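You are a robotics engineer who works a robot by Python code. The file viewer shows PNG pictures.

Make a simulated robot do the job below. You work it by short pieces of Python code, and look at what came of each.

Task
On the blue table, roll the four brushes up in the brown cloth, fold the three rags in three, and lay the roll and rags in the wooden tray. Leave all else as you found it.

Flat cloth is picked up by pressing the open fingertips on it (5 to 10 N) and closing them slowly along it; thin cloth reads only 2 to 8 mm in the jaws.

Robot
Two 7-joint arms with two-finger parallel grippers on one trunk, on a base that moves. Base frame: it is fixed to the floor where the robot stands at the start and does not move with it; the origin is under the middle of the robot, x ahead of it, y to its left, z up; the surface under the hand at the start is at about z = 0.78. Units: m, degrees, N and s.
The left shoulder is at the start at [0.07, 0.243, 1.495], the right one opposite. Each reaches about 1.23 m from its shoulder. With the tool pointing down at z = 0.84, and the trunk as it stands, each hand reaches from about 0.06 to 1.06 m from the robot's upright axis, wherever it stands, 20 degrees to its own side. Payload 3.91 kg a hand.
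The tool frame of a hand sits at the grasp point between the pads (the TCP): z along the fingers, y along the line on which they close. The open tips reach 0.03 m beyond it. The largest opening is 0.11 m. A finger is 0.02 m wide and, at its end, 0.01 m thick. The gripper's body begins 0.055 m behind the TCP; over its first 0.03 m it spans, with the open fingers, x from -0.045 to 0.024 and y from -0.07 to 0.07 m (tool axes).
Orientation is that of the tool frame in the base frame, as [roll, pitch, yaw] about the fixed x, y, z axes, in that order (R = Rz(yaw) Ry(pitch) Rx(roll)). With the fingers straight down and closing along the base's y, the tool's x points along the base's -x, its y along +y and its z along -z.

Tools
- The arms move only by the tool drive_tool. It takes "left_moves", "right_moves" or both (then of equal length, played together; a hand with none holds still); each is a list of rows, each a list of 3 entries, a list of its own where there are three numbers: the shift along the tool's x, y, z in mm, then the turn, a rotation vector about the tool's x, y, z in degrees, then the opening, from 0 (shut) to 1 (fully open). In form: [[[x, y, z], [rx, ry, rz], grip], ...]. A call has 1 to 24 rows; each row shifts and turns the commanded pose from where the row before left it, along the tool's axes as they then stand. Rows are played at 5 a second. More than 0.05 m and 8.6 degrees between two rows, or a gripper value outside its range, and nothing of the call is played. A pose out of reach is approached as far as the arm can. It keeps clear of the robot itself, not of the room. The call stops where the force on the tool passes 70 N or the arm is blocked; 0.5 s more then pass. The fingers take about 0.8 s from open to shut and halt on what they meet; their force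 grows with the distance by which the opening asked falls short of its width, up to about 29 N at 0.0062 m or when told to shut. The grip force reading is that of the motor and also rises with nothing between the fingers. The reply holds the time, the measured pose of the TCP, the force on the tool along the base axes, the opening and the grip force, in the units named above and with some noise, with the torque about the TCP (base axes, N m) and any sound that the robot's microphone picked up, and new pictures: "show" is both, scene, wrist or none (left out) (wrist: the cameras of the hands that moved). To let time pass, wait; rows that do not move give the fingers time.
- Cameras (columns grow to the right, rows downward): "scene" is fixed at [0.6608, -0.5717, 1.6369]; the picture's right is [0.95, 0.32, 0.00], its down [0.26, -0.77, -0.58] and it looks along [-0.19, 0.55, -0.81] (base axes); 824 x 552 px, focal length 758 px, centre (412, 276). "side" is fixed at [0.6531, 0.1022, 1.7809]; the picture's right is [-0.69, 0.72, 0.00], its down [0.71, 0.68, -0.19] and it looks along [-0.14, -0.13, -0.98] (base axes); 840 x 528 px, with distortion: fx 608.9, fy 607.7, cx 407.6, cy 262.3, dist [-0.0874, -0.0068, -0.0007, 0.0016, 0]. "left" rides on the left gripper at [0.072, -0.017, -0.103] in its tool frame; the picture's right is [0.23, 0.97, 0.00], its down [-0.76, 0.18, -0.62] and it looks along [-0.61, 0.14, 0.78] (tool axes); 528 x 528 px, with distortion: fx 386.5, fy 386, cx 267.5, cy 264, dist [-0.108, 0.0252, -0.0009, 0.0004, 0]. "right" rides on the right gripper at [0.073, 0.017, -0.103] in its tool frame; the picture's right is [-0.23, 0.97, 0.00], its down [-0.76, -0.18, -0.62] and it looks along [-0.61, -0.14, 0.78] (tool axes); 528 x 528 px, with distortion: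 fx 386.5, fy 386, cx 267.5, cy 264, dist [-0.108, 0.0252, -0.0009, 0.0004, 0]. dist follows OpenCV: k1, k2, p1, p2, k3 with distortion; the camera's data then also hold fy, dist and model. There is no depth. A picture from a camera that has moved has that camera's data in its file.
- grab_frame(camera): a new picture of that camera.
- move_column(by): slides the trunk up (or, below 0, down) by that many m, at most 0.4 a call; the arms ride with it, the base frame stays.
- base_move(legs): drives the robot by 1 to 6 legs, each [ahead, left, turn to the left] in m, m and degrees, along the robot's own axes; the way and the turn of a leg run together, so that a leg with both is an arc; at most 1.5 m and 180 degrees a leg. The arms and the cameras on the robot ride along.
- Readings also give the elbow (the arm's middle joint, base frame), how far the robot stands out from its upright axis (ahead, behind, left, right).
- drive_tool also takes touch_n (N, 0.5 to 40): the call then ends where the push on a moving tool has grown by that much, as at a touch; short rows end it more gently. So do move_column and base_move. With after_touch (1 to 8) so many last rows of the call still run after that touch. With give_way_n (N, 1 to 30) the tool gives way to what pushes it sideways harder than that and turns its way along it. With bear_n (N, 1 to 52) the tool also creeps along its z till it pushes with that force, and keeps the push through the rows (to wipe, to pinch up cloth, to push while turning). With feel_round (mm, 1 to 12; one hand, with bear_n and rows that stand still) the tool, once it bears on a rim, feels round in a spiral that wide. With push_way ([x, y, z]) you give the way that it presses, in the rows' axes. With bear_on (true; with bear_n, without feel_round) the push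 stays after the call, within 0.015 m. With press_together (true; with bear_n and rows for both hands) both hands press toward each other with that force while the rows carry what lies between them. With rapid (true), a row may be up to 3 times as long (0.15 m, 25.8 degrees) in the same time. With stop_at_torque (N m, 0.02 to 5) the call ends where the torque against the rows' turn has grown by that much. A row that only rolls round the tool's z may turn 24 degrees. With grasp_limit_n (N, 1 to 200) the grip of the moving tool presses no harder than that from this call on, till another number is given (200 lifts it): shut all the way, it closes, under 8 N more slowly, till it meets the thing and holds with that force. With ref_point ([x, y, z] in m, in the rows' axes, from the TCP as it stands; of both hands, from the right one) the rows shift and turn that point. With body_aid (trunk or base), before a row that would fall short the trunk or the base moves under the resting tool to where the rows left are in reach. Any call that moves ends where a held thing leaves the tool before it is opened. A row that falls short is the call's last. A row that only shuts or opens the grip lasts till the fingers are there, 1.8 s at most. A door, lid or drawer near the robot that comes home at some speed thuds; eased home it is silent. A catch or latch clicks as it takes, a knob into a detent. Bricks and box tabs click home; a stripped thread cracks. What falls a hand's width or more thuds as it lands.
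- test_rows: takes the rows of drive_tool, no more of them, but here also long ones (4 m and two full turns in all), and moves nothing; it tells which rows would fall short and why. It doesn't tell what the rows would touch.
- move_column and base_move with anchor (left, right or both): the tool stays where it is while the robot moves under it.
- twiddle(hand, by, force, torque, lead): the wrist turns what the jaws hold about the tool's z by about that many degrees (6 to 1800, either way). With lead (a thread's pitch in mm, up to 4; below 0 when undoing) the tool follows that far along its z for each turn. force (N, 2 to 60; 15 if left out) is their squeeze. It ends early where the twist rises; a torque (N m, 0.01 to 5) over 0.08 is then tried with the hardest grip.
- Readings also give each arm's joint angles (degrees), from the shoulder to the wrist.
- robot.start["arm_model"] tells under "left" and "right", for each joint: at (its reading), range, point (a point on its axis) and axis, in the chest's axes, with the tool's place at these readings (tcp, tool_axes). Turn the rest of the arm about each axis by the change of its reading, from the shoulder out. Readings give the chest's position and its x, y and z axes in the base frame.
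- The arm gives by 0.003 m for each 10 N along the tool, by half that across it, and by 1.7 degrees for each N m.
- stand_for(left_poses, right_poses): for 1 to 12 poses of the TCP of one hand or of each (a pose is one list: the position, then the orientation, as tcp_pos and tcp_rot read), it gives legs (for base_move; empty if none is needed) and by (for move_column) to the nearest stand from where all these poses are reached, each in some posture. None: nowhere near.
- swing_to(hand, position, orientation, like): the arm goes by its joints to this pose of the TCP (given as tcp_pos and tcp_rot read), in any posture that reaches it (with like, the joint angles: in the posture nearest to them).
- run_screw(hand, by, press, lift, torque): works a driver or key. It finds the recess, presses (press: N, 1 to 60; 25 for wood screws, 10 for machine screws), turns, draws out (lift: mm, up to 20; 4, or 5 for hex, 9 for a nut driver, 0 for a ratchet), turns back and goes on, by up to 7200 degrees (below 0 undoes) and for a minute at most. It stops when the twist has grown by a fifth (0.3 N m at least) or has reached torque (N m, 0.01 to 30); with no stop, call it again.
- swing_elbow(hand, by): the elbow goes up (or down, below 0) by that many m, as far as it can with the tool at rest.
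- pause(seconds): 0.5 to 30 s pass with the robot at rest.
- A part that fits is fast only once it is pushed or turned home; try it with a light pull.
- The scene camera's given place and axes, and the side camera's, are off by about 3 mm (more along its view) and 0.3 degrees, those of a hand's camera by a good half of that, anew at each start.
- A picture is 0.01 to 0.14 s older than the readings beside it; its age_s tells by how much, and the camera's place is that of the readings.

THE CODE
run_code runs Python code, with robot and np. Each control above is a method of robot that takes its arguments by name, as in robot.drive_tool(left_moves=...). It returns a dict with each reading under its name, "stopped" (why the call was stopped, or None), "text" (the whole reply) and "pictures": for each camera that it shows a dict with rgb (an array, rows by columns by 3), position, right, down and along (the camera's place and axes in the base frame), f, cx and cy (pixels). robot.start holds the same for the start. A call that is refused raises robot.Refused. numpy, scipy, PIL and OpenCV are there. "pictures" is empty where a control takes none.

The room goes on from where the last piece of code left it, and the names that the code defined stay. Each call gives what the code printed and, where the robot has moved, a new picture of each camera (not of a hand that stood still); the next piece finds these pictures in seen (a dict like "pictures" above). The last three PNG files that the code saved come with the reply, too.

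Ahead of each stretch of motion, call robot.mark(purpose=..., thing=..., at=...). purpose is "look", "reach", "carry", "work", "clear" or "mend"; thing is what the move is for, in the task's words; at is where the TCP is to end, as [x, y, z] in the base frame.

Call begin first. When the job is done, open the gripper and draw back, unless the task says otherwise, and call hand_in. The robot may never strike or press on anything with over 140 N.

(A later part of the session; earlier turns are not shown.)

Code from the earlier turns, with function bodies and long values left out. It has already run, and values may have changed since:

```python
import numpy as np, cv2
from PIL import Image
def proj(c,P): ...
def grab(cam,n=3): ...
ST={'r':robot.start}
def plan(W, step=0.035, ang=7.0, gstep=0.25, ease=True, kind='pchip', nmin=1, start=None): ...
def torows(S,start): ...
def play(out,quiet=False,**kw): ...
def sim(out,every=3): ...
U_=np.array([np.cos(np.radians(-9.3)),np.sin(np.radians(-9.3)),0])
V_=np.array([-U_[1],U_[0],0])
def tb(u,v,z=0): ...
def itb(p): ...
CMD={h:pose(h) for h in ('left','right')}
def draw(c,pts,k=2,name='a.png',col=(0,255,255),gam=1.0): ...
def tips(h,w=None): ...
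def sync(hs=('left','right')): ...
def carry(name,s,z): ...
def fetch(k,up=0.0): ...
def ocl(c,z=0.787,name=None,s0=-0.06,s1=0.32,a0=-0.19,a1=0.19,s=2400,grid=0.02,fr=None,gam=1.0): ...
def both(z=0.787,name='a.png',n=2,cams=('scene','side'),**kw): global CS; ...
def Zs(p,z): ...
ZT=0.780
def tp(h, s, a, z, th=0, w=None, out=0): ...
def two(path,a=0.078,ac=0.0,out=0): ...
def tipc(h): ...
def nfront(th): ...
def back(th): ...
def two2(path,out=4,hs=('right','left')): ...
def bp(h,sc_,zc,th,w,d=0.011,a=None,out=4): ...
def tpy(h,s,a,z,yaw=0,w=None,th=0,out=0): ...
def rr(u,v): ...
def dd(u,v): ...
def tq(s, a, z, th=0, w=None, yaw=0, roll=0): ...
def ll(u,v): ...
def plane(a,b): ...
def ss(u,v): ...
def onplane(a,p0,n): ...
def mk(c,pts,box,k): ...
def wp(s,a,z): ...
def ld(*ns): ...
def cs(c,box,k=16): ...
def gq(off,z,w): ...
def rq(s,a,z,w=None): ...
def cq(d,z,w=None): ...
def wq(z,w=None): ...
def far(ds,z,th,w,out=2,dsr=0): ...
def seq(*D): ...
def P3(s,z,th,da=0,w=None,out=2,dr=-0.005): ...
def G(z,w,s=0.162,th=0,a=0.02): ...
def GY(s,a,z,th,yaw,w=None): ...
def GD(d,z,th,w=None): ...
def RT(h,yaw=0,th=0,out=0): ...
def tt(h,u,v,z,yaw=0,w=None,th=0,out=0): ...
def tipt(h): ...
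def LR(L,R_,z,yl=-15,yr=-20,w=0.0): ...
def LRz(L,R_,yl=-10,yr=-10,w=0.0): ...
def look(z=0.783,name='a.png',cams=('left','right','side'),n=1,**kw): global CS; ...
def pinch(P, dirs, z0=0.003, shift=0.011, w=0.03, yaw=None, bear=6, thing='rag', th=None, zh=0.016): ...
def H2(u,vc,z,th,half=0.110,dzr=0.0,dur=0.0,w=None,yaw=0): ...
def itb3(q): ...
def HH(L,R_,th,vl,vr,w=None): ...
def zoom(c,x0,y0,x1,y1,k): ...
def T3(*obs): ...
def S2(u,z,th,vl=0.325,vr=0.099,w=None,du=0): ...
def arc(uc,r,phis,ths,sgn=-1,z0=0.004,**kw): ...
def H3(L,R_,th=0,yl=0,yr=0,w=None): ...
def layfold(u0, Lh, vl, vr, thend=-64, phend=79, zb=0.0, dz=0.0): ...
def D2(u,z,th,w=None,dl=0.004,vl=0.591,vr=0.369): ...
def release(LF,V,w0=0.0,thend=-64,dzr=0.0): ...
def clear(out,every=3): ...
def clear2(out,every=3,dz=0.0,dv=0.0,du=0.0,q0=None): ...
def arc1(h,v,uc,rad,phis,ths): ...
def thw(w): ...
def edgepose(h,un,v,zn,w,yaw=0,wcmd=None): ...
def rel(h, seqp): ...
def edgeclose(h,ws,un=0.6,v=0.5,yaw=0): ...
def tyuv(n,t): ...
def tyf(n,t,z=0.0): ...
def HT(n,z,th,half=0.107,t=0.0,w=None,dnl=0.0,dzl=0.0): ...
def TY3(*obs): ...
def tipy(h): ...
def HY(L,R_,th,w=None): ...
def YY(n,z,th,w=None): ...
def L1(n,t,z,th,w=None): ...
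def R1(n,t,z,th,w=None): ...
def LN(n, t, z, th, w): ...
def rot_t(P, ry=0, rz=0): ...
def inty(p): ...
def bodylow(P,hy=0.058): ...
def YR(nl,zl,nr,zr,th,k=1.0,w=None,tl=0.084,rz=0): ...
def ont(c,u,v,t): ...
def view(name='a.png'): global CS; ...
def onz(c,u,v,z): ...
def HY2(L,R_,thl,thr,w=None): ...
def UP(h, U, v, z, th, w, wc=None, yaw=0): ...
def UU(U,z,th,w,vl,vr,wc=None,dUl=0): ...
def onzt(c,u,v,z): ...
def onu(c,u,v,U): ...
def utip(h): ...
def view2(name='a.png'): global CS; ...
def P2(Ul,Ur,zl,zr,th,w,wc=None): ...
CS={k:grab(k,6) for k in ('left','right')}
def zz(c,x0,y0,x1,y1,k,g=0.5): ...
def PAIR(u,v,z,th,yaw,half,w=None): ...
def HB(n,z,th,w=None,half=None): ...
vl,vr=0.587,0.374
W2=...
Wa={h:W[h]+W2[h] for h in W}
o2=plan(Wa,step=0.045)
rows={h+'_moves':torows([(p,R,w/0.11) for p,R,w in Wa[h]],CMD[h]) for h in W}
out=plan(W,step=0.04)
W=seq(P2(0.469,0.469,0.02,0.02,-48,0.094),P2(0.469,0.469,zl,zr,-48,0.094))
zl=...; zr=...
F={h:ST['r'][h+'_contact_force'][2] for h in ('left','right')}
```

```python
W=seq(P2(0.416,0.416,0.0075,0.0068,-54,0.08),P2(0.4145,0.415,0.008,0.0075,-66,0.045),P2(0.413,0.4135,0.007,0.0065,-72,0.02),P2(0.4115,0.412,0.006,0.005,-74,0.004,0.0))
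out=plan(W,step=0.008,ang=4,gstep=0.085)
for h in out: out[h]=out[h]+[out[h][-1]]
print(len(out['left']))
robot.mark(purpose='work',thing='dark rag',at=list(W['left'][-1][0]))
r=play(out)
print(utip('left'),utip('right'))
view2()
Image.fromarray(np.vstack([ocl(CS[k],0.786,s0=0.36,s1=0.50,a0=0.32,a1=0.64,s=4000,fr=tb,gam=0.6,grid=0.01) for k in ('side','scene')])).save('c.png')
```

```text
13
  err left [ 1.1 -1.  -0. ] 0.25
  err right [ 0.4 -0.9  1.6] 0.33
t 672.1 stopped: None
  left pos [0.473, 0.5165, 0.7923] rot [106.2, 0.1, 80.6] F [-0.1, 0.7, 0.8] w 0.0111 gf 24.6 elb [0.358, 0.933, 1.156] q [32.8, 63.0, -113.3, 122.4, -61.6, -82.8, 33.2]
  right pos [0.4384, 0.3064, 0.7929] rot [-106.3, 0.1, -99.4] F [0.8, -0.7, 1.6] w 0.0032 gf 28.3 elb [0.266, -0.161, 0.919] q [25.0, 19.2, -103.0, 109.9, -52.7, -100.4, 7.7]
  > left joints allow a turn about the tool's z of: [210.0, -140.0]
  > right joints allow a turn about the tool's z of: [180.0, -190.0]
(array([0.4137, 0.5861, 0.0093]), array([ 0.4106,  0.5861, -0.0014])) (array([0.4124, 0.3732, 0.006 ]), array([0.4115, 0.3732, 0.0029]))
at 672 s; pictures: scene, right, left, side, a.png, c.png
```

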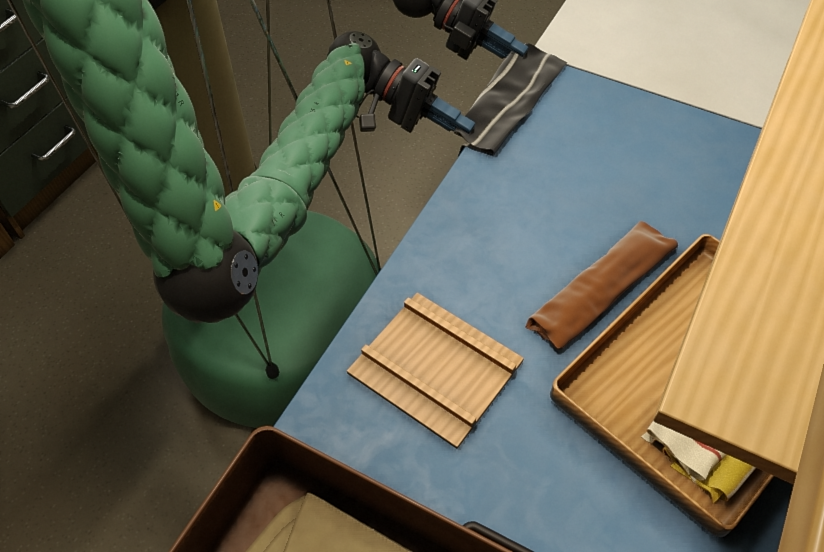

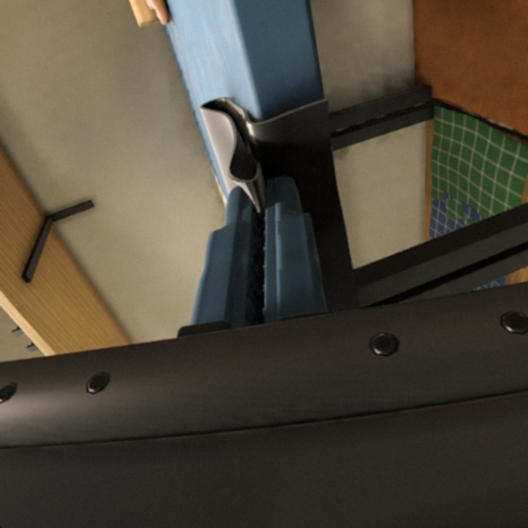

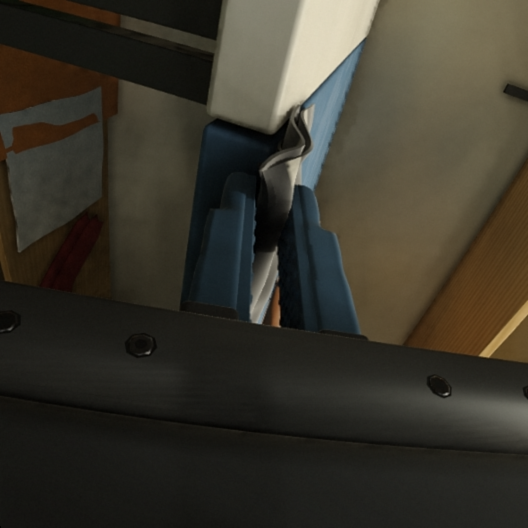

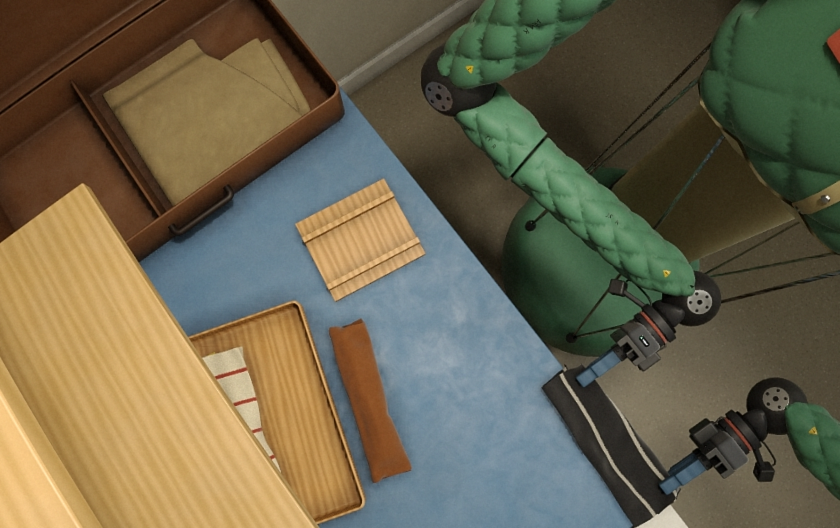

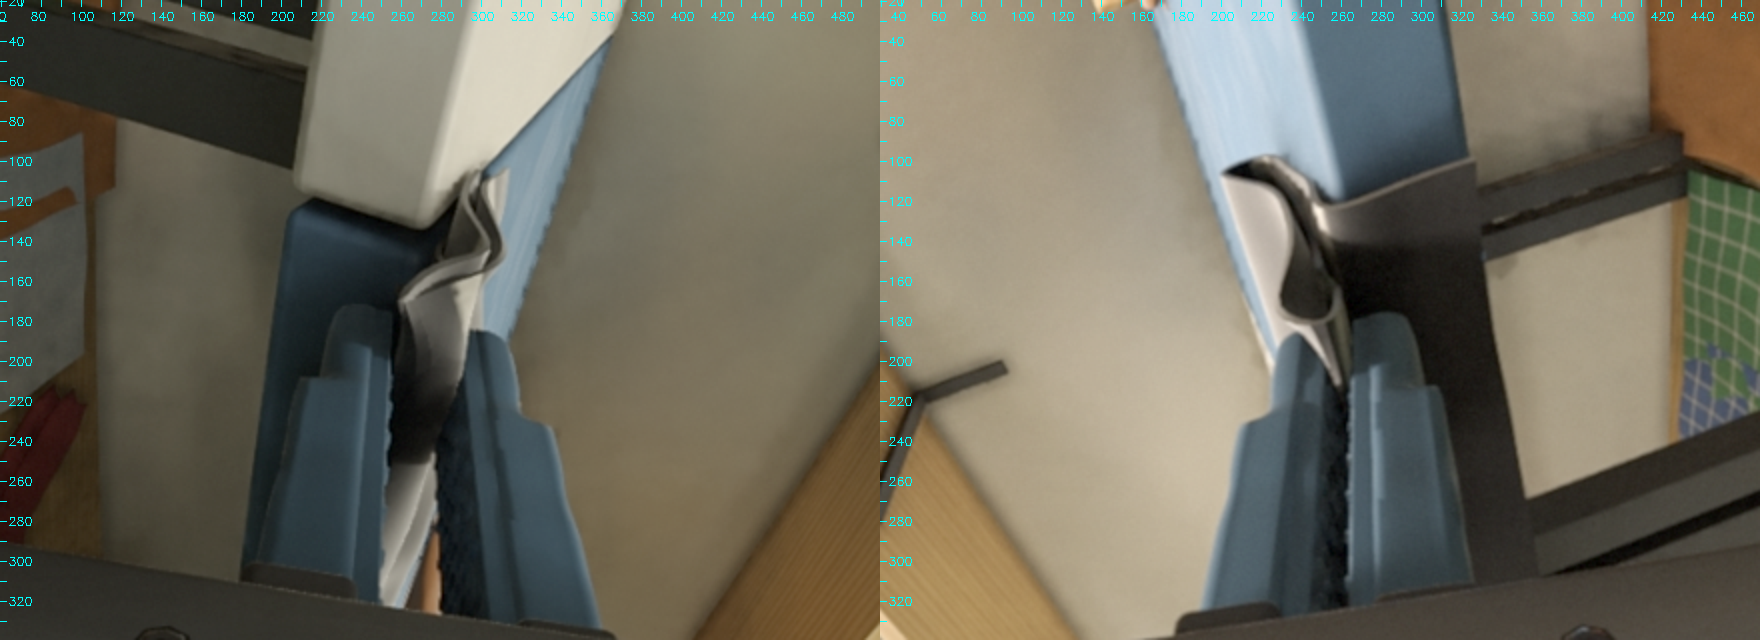

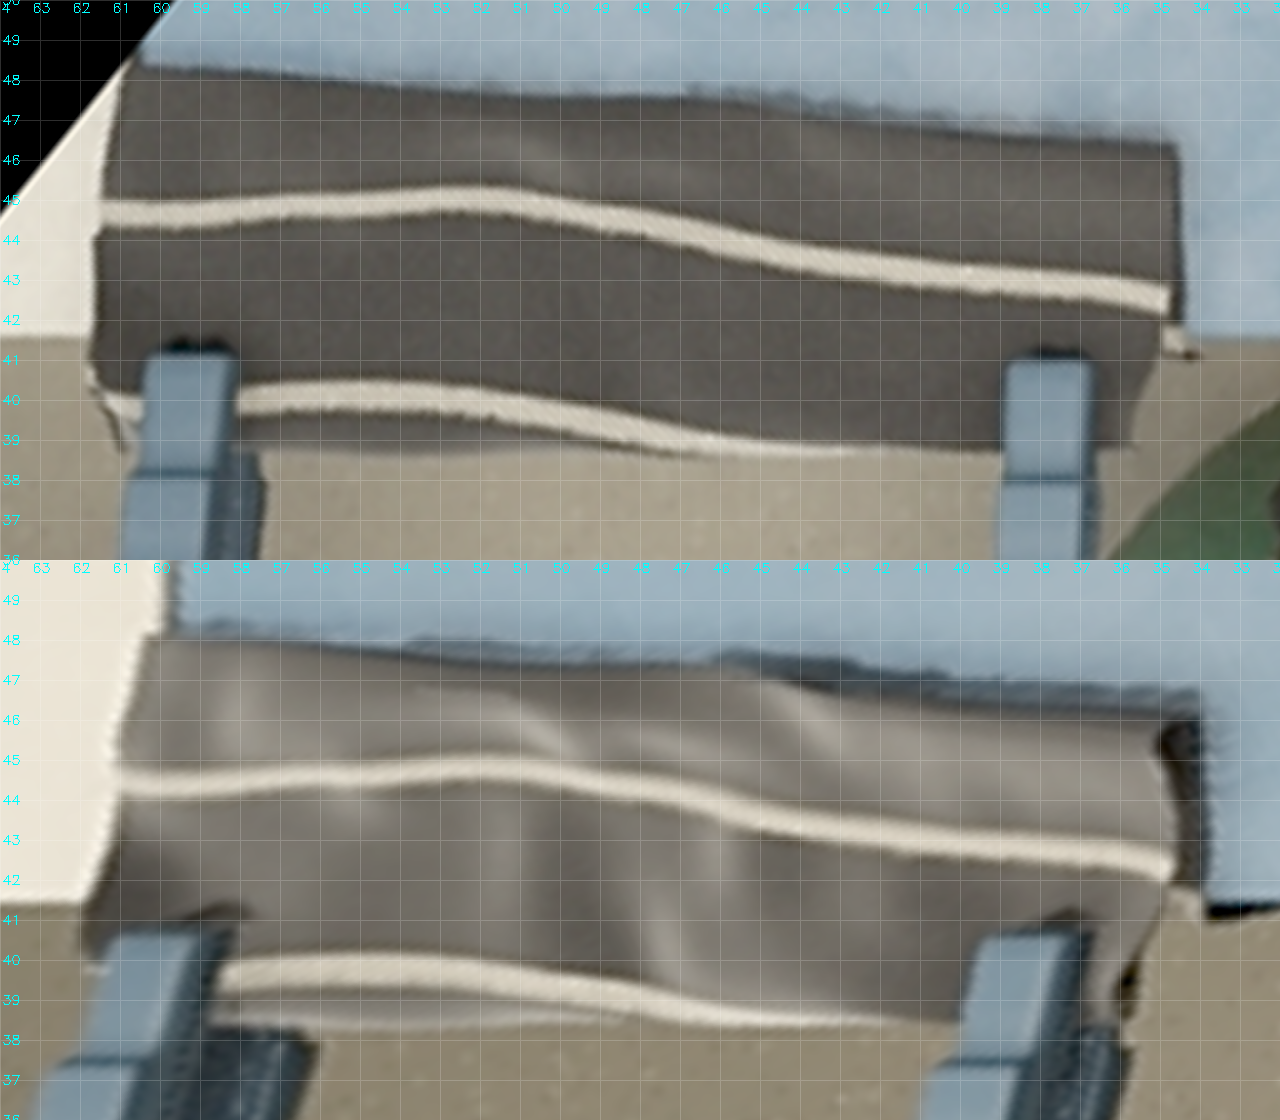

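```python
CS={k:grab(k,8) for k in ('left','right')}
Image.fromarray(np.hstack([zz(CS['left'],185,90,340,330,5,0.45),zz(CS['right'],190,85,370,325,5,0.45)])).save('a.png')
r=robot.grab_frame(camera='left'); print(r['left_grip_width'] if 'left_grip_width' in r else r.keys())
print([onu(CS['right'],*p,0.4135) for p in [(326,99),(337,180),(350,270),(358,305)]])
```

```text
dict_keys(['stopped', 'text', 'taken', 'pictures'])
[array([ 0.3436, -0.0265]), array([ 0.3765, -0.0261]), array([ 0.4254, -0.0265]), array([ 0.4508, -0.0284])]
at 672 s; pictures: a.png
```

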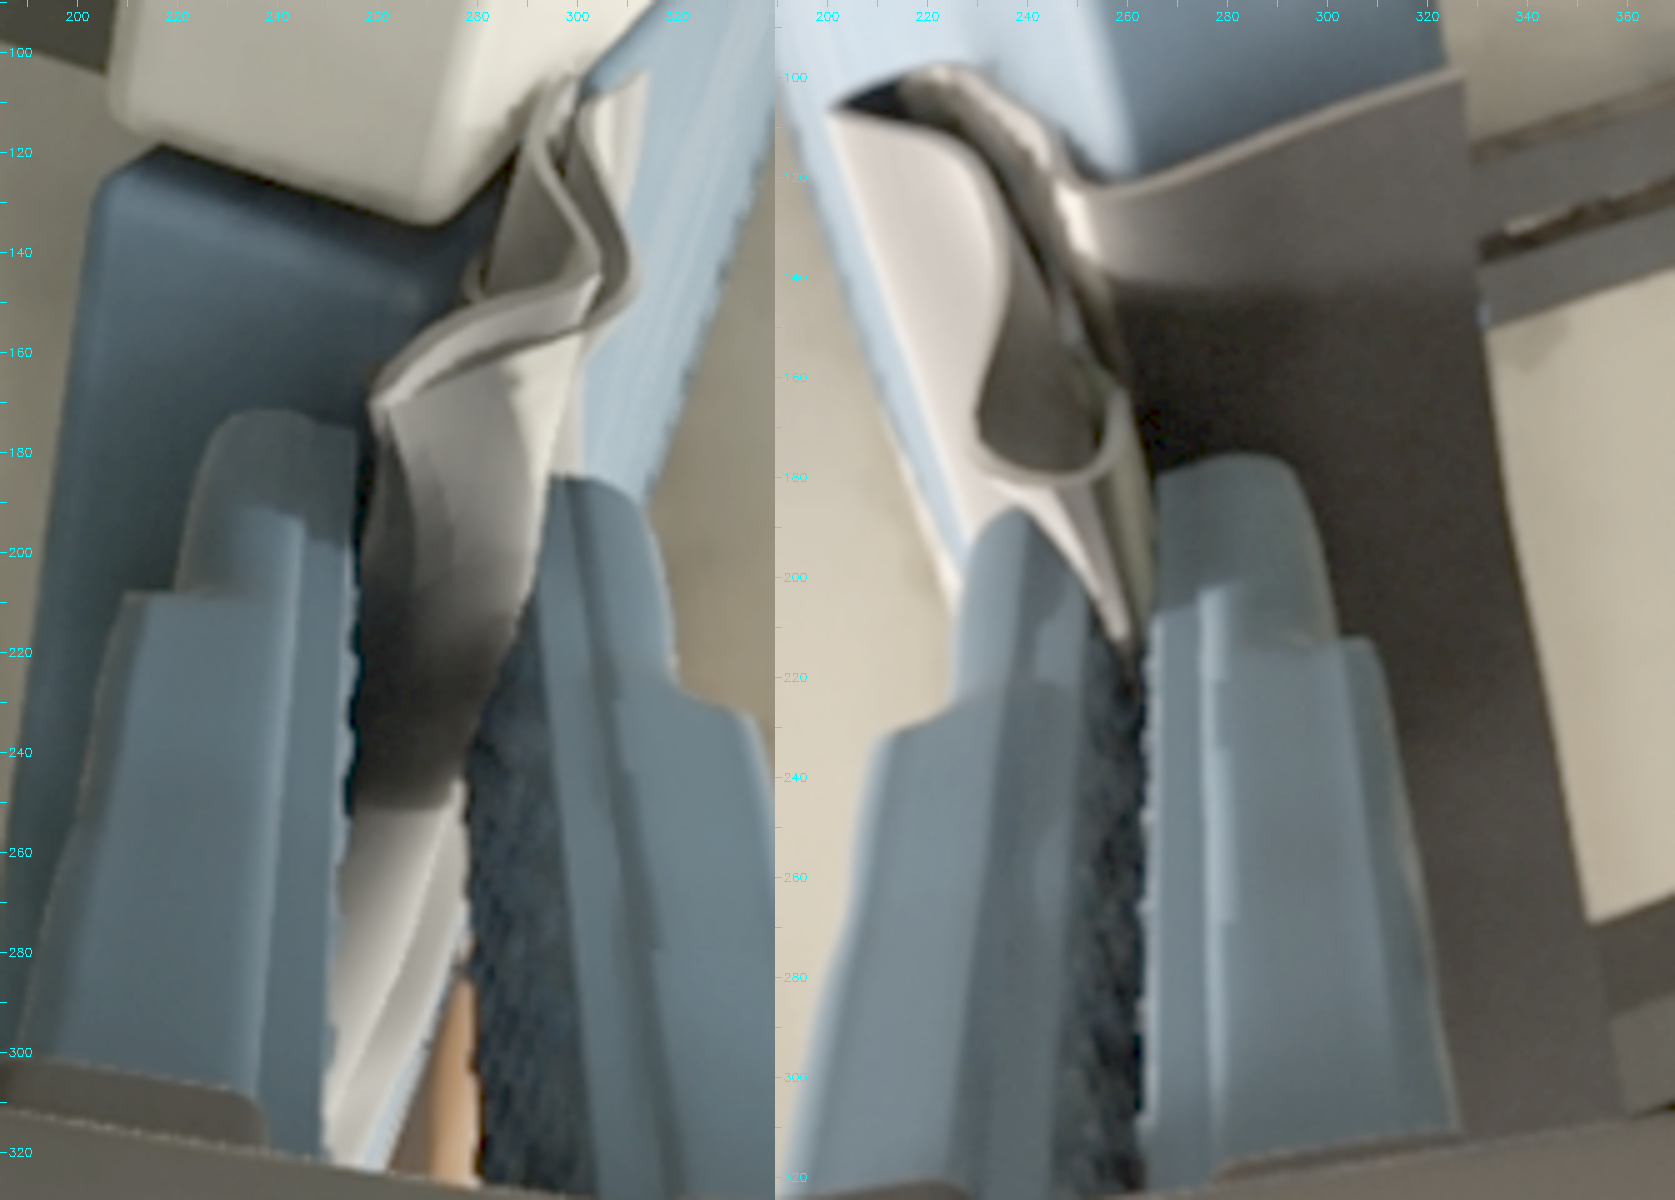

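```python
def C2(ul,ur,zl,zr,th,w=0.0): return {'left':tt('left',ul,vl,zl,th=th,w=w),'right':tt('right',ur,vr,zr,th=th,w=w)}
W=seq(C2(0.412,0.412,0.0145,0.0095,-70),C2(0.418,0.418,0.0158,0.0108,-67),C2(0.425,0.425,0.0135,0.0085,-66))
robot.mark(purpose='mend',thing='dark rag',at=list(W['left'][-1][0]))
out=plan(W,step=0.006,ang=3)
r=play(out)
print(tipt('left'),tipt('right'))
CS={k:grab(k,3) for k in ('left','right')}
Image.fromarray(np.hstack([zz(CS['left'],185,90,340,330,5,0.5),zz(CS['right'],190,85,370,325,5,0.5)])).save('a.png')
```

```text
err left [-0.9 -0.6  0.8] 0.14
  err right [ 0.5 -0.1  3.3] 0.17
t 674.1 stopped: None
  left pos [0.4863, 0.5144, 0.8065] rot [113.9, 0.0, 80.6] F [-3.4, 1.7, 5.3] w 0.0111 gf 24.6 elb [0.363, 0.942, 1.18] q [36.5, 65.3, -113.2, 126.4, -52.0, -77.5, 29.4]
  right pos [0.4533, 0.3047, 0.804] rot [-113.9, -0.1, -99.4] F [-0.8, -0.8, 8.2] w 0.0031 gf 29.3 elb [0.268, -0.168, 0.922] q [25.2, 19.9, -99.2, 113.1, -44.2, -98.7, 4.4]
  > left joints allow a turn about the tool's z of: [210.0, -150.0]
  > right joints allow a turn about the tool's z of: [190.0, -210.0]
[0.4242 0.5862 0.0143] [0.4255 0.3739 0.0118]
at 674 s; pictures: scene, right, left, side, a.png
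```

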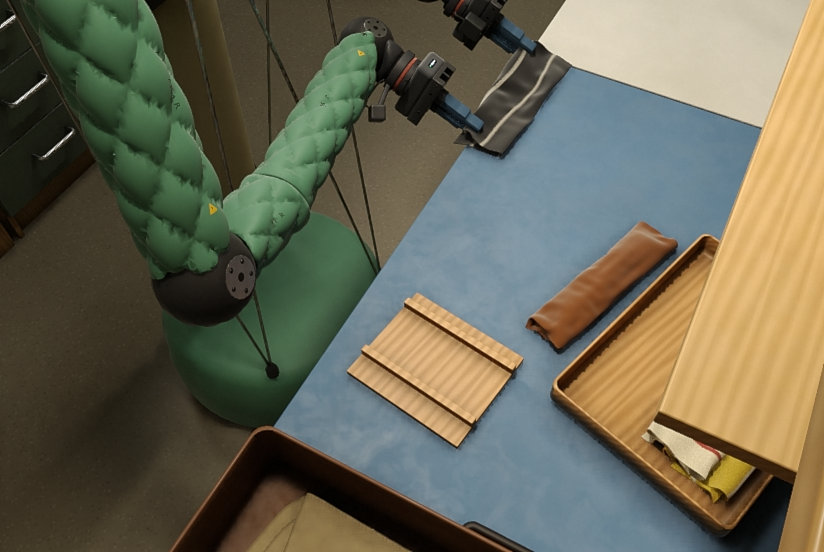

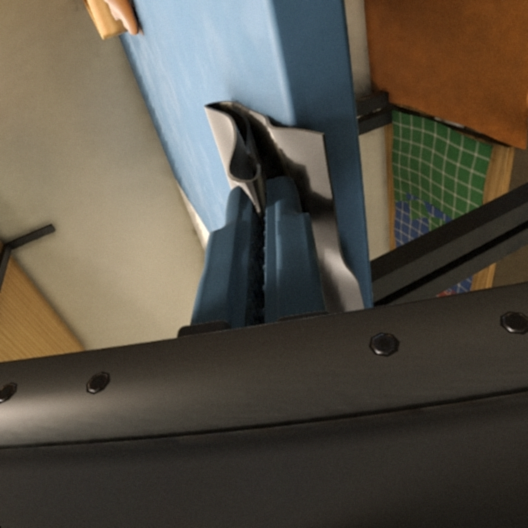

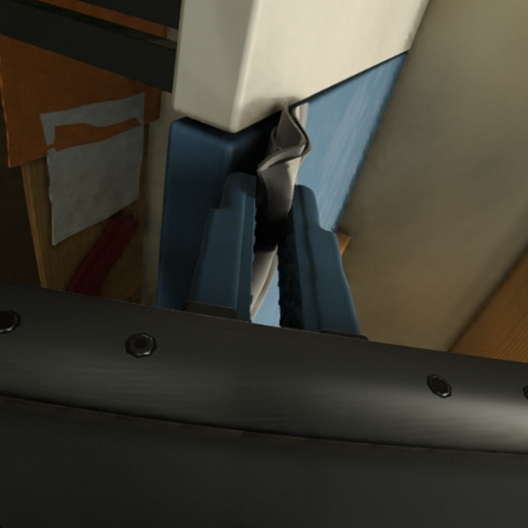

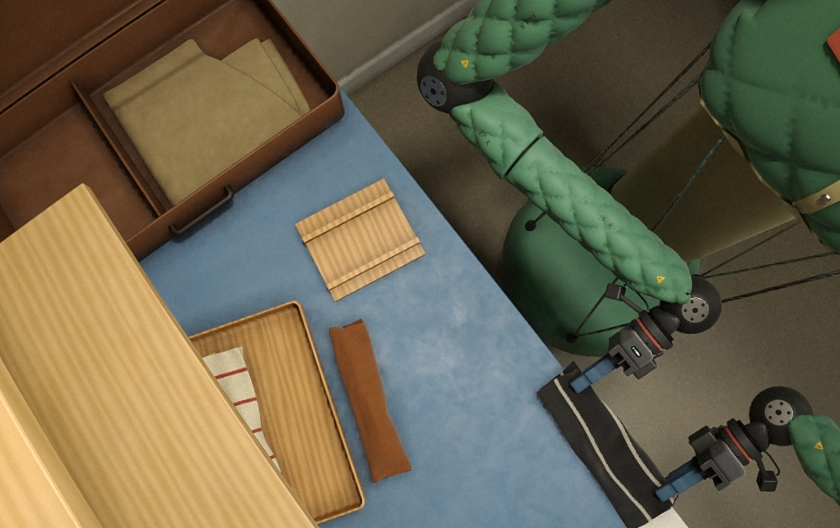

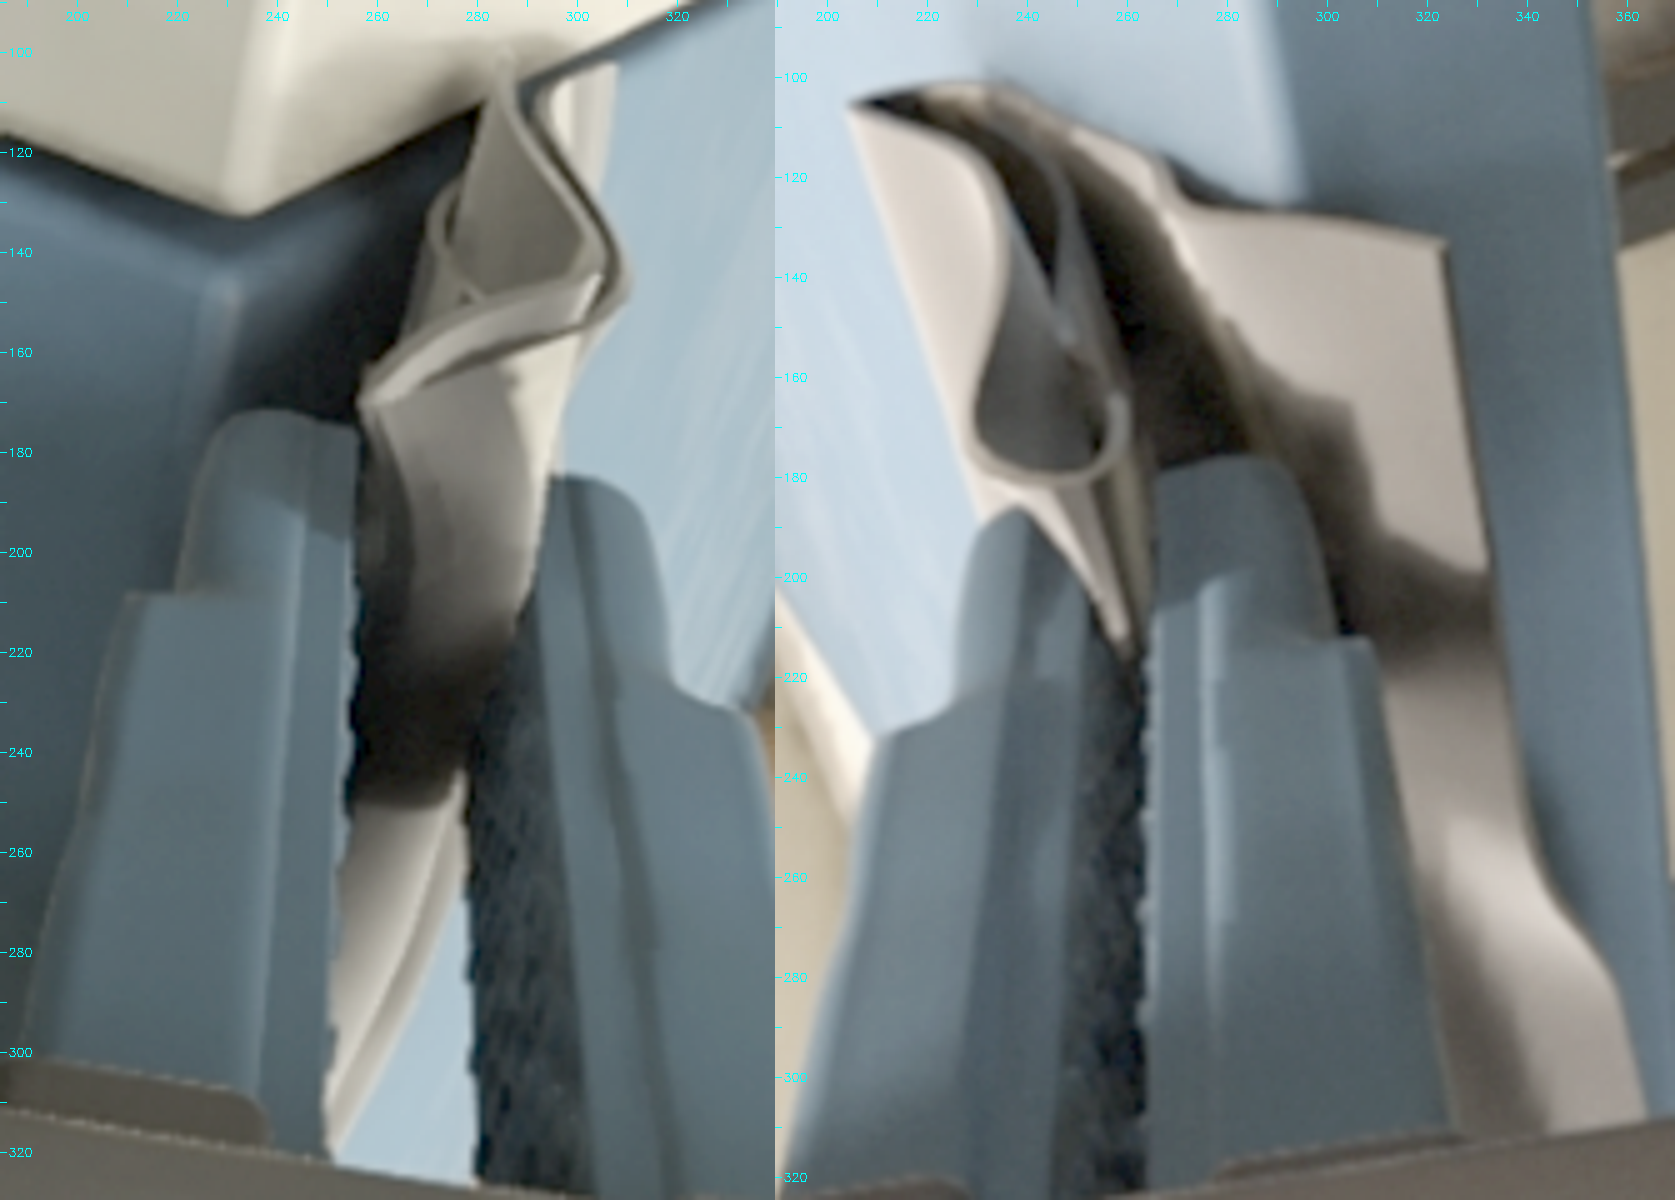

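```python
def LT(h,u,v,z,th,w,wc=None):
    # pose with the lower finger's inner tip edge at (u,z)
    t=np.radians(-th); return tt(h,u+w/2*np.cos(t),v,z+w/2*np.sin(t),th=th,w=(w if wc is None else wc))
Wl=[LT('left',0.4225,vl,0.0115,-66,0.016),LT('left',0.416,vl,0.0118,-68,0.026),LT('left',0.407,vl,0.008,-72,0.030),LT('left',0.406,vl,-0.014,-76,0.034)]
Wr=[tt('right',u,vr,0.0098,th=-66,w=0.0) for u in (0.427,0.430,0.432,0.433)]
W={'left':Wl,'right':Wr}
robot.mark(purpose='mend',thing='dark rag',at=list(Wl[-1][0]))
out=plan(W,step=0.008,ang=3,gstep=0.08)
r=play(out)
print(utip('left'),tipt('right'))
CS={k:grab(k,3) for k in ('left','right','side','scene')}
Image.fromarray(np.hstack([zz(CS['left'],185,90,360,330,5,0.5),zz(CS['right'],190,85,390,325,5,0.5)])).save('a.png')
Image.fromarray(np.vstack([ocl(CS[k],0.784,s0=0.37,s1=0.51,a0=0.32,a1=0.64,s=4000,fr=tb,gam=0.6,grid=0.01) for k in ('side','scene')])).save('c.png')
```

```text
err left [ 0.7 -0.9 -0.9] 0.3
  err right [-0.3 -0.2  2.1] 0.2
t 676.4 stopped: None
  left pos [0.4716, 0.5168, 0.7889] rot [104.2, 0.2, 80.8] F [-0.1, 0.9, 1.0] w 0.0341 gf 0.0 elb [0.356, 0.93, 1.15] q [31.9, 62.4, -112.9, 121.3, -63.5, -84.1, 34.0]
  right pos [0.4604, 0.3033, 0.8041] rot [-114.0, -0.2, -99.3] F [-0.2, -1.0, 4.6] w 0.0032 gf 28.9 elb [0.27, -0.169, 0.923] q [25.5, 20.0, -98.8, 113.0, -43.7, -98.2, 4.3]
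  > left joints allow a turn about the tool's z of: [210.0, -140.0]
  > right joints allow a turn about the tool's z of: [190.0, -230.0]
(array([0.4152, 0.5863, 0.0181]), array([ 0.4068,  0.5862, -0.015 ])) [0.4327 0.3737 0.0119]
at 676 s; pictures: scene, right, left, side, a.png, c.png
```

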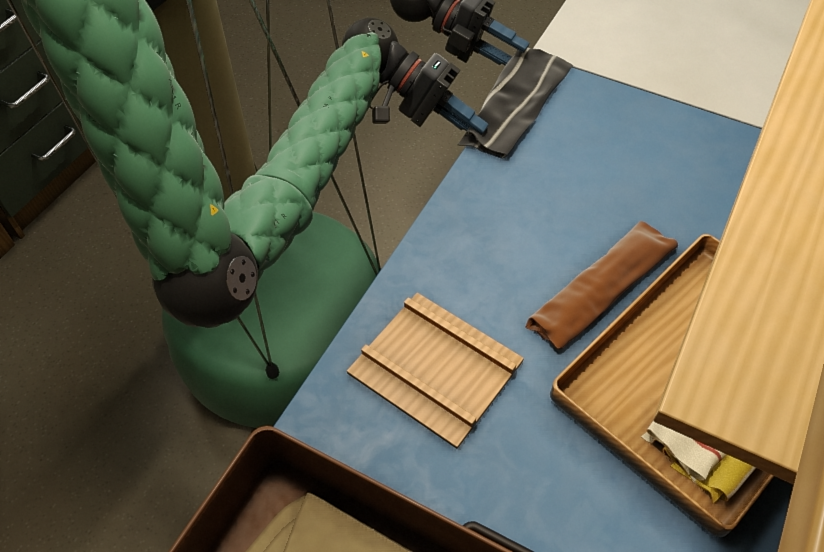

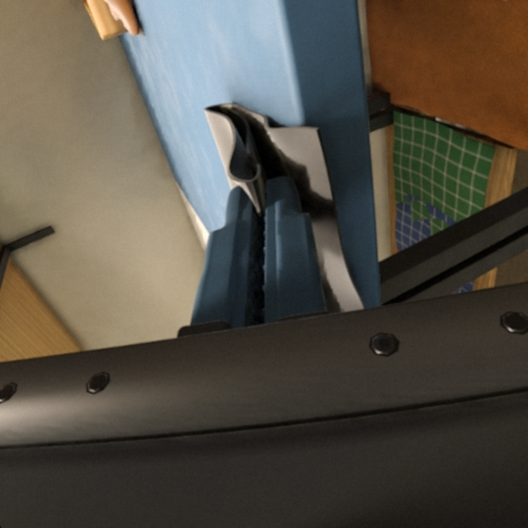

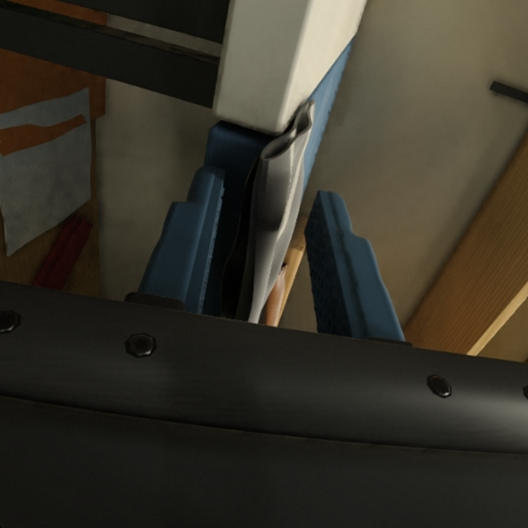

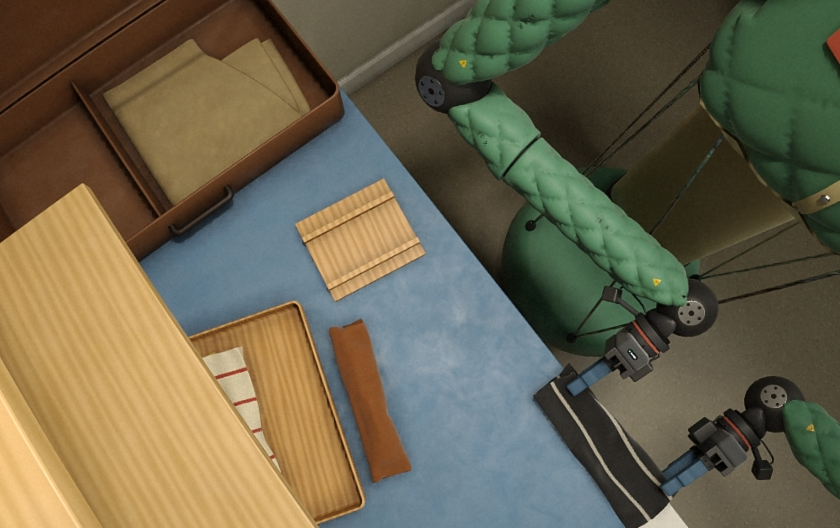

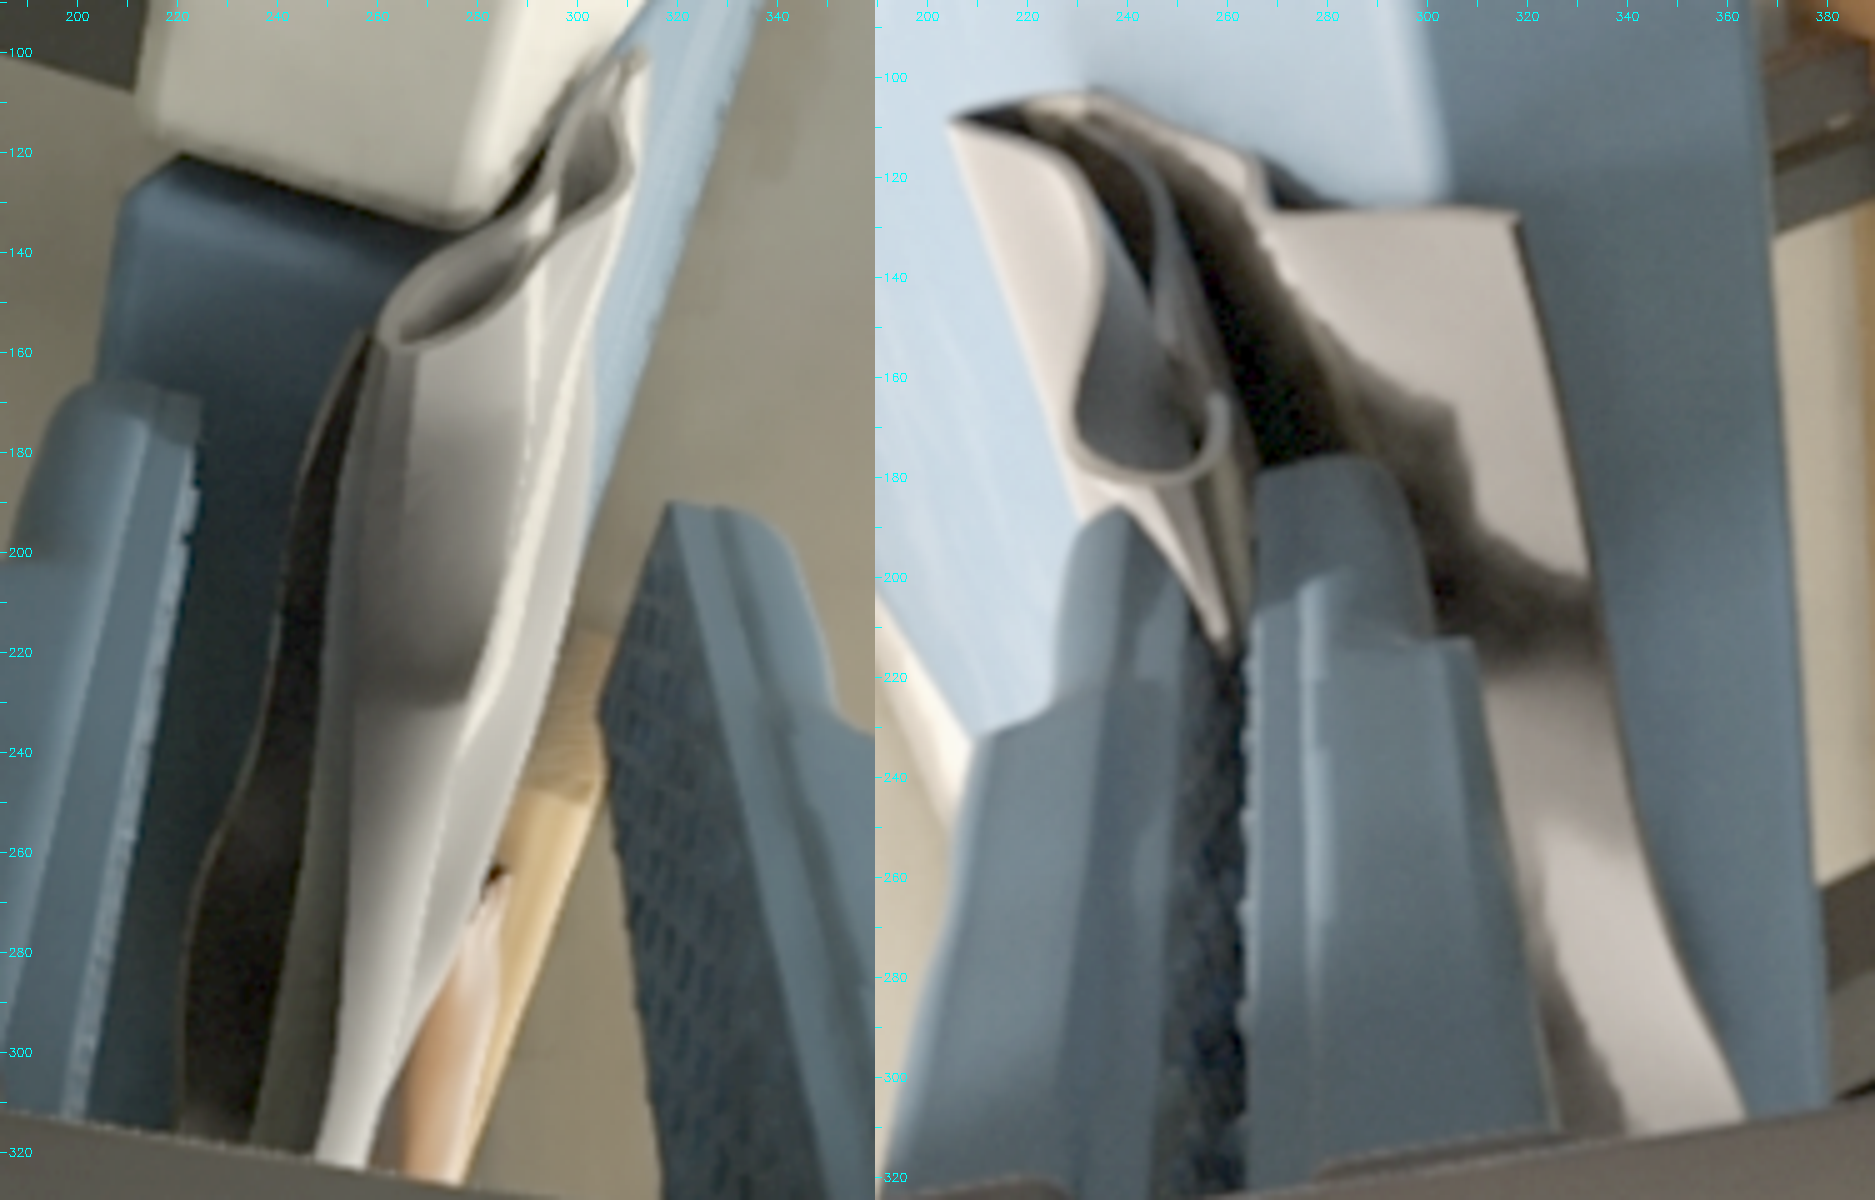

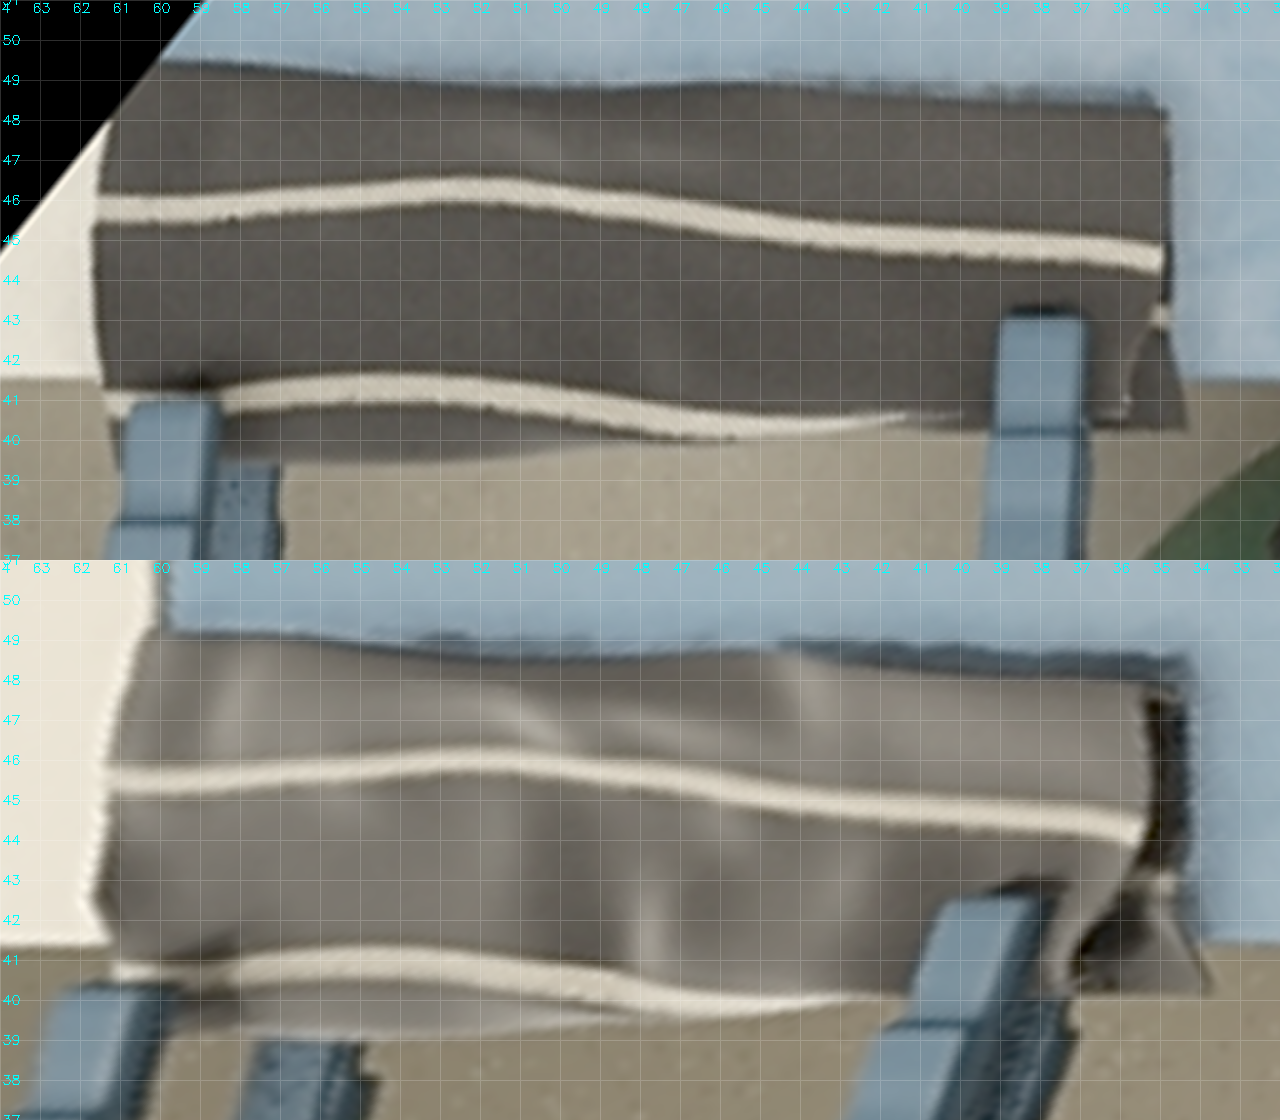

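```python
L=CS['left']
p=L['position']; print(np.array([p@U_,p@V_,p[2]-ZT]) if isinstance(p,np.ndarray) else p)
for px in [(257,156),(246,182),(241,210),(237,242),(224,268),(221,300)]:
    print(px,[ (U,onu(L,*px,U)) for U in (0.412,0.406,0.400,0.394)])
print(proj(L,np.array([tb(0.4145,v,0) for v in (0.607,0.587,0.55,0.5)])).round(0))
```

```text
[0.27835272 0.65843755 0.017     ]
(257, 156) [(0.412, array([ 0.6021, -0.0073])), (0.406, array([ 0.6046, -0.0062])), (0.4, array([ 0.6071, -0.0051])), (0.394, array([ 0.6097, -0.004 ]))]
(246, 182) [(0.412, array([ 0.5905, -0.0092])), (0.406, array([ 0.5936, -0.008 ])), (0.4, array([ 0.5966, -0.0068])), (0.394, array([ 0.5997, -0.0057]))]
(241, 210) [(0.412, array([ 0.5778, -0.0087])), (0.406, array([ 0.5815, -0.0075])), (0.4, array([ 0.5851, -0.0064])), (0.394, array([ 0.5887, -0.0052]))]
(237, 242) [(0.412, array([ 0.562 , -0.0073])), (0.406, array([ 0.5664, -0.0062])), (0.4, array([ 0.5707, -0.0051])), (0.394, array([ 0.575, -0.004]))]
(224, 268) [(0.412, array([ 0.5459, -0.0105])), (0.406, array([ 0.5509, -0.0093])), (0.4, array([ 0.556, -0.008])), (0.394, array([ 0.561 , -0.0068]))]
(221, 300) [(0.412, array([ 0.526 , -0.0087])), (0.406, array([ 0.5319, -0.0075])), (0.4, array([ 0.5379, -0.0064])), (0.394, array([ 0.5438, -0.0052]))]
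[[280. 148.]
 [268. 195.]
 [249. 266.]
 [230. 337.]]
at 676 s; pictures: none, as the robot has not moved
```

```python
Wl=[LT('left',0.4115,vl,-0.016,-80,0.032),LT('left',0.4125,vl,-0.008,-80,0.026),LT('left',0.4125,vl,0.001,-80,0.020)]
Wr=[tt('right',u,vr,0.0102,th=-66,w=0.0) for u in (0.4315,0.430,0.429)]
W={'left':Wl,'right':Wr}
robot.mark(purpose='mend',thing='dark rag',at=list(Wl[-1][0]))
out=plan(W,step=0.005,ang=3,gstep=0.06)
r=play(out)
print(utip('left'),tipt('right'))
CS={k:grab(k,4) for k in ('left','right','side')}
Image.fromarray(np.hstack([zz(CS['left'],185,90,360,330,5,0.45),zz(CS['right'],190,85,390,325,5,0.5)])).save('a.png')
```

```text
err left [ 0.4 -0.6 -0.7] 0.14
  err right [ 0.4 -0.3  1.9] 0.25
t 678.5 stopped: None
  left pos [0.4749, 0.5165, 0.7954] rot [100.1, 0.0, 80.8] F [-0.2, 0.9, 0.9] w 0.02 gf 0.0 elb [0.358, 0.927, 1.146] q [31.8, 61.9, -113.1, 120.4, -67.0, -86.6, 34.6]
  right pos [0.4572, 0.3039, 0.8043] rot [-114.1, -0.2, -99.4] F [1.2, -1.0, 2.7] w 0.0032 gf 29.2 elb [0.271, -0.168, 0.9229] q [25.7, 19.9, -99.3, 113.1, -43.6, -98.7, 4.5]
  > left joints allow a turn about the tool's z of: [210.0, -140.0]
  > right joints allow a turn about the tool's z of: [190.0, -210.0]
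(array([0.4165, 0.5865, 0.02  ]), array([4.130e-01, 5.865e-01, 3.000e-04])) [0.4295 0.3737 0.0121]
at 679 s; pictures: scene, right, left, side, a.png
```

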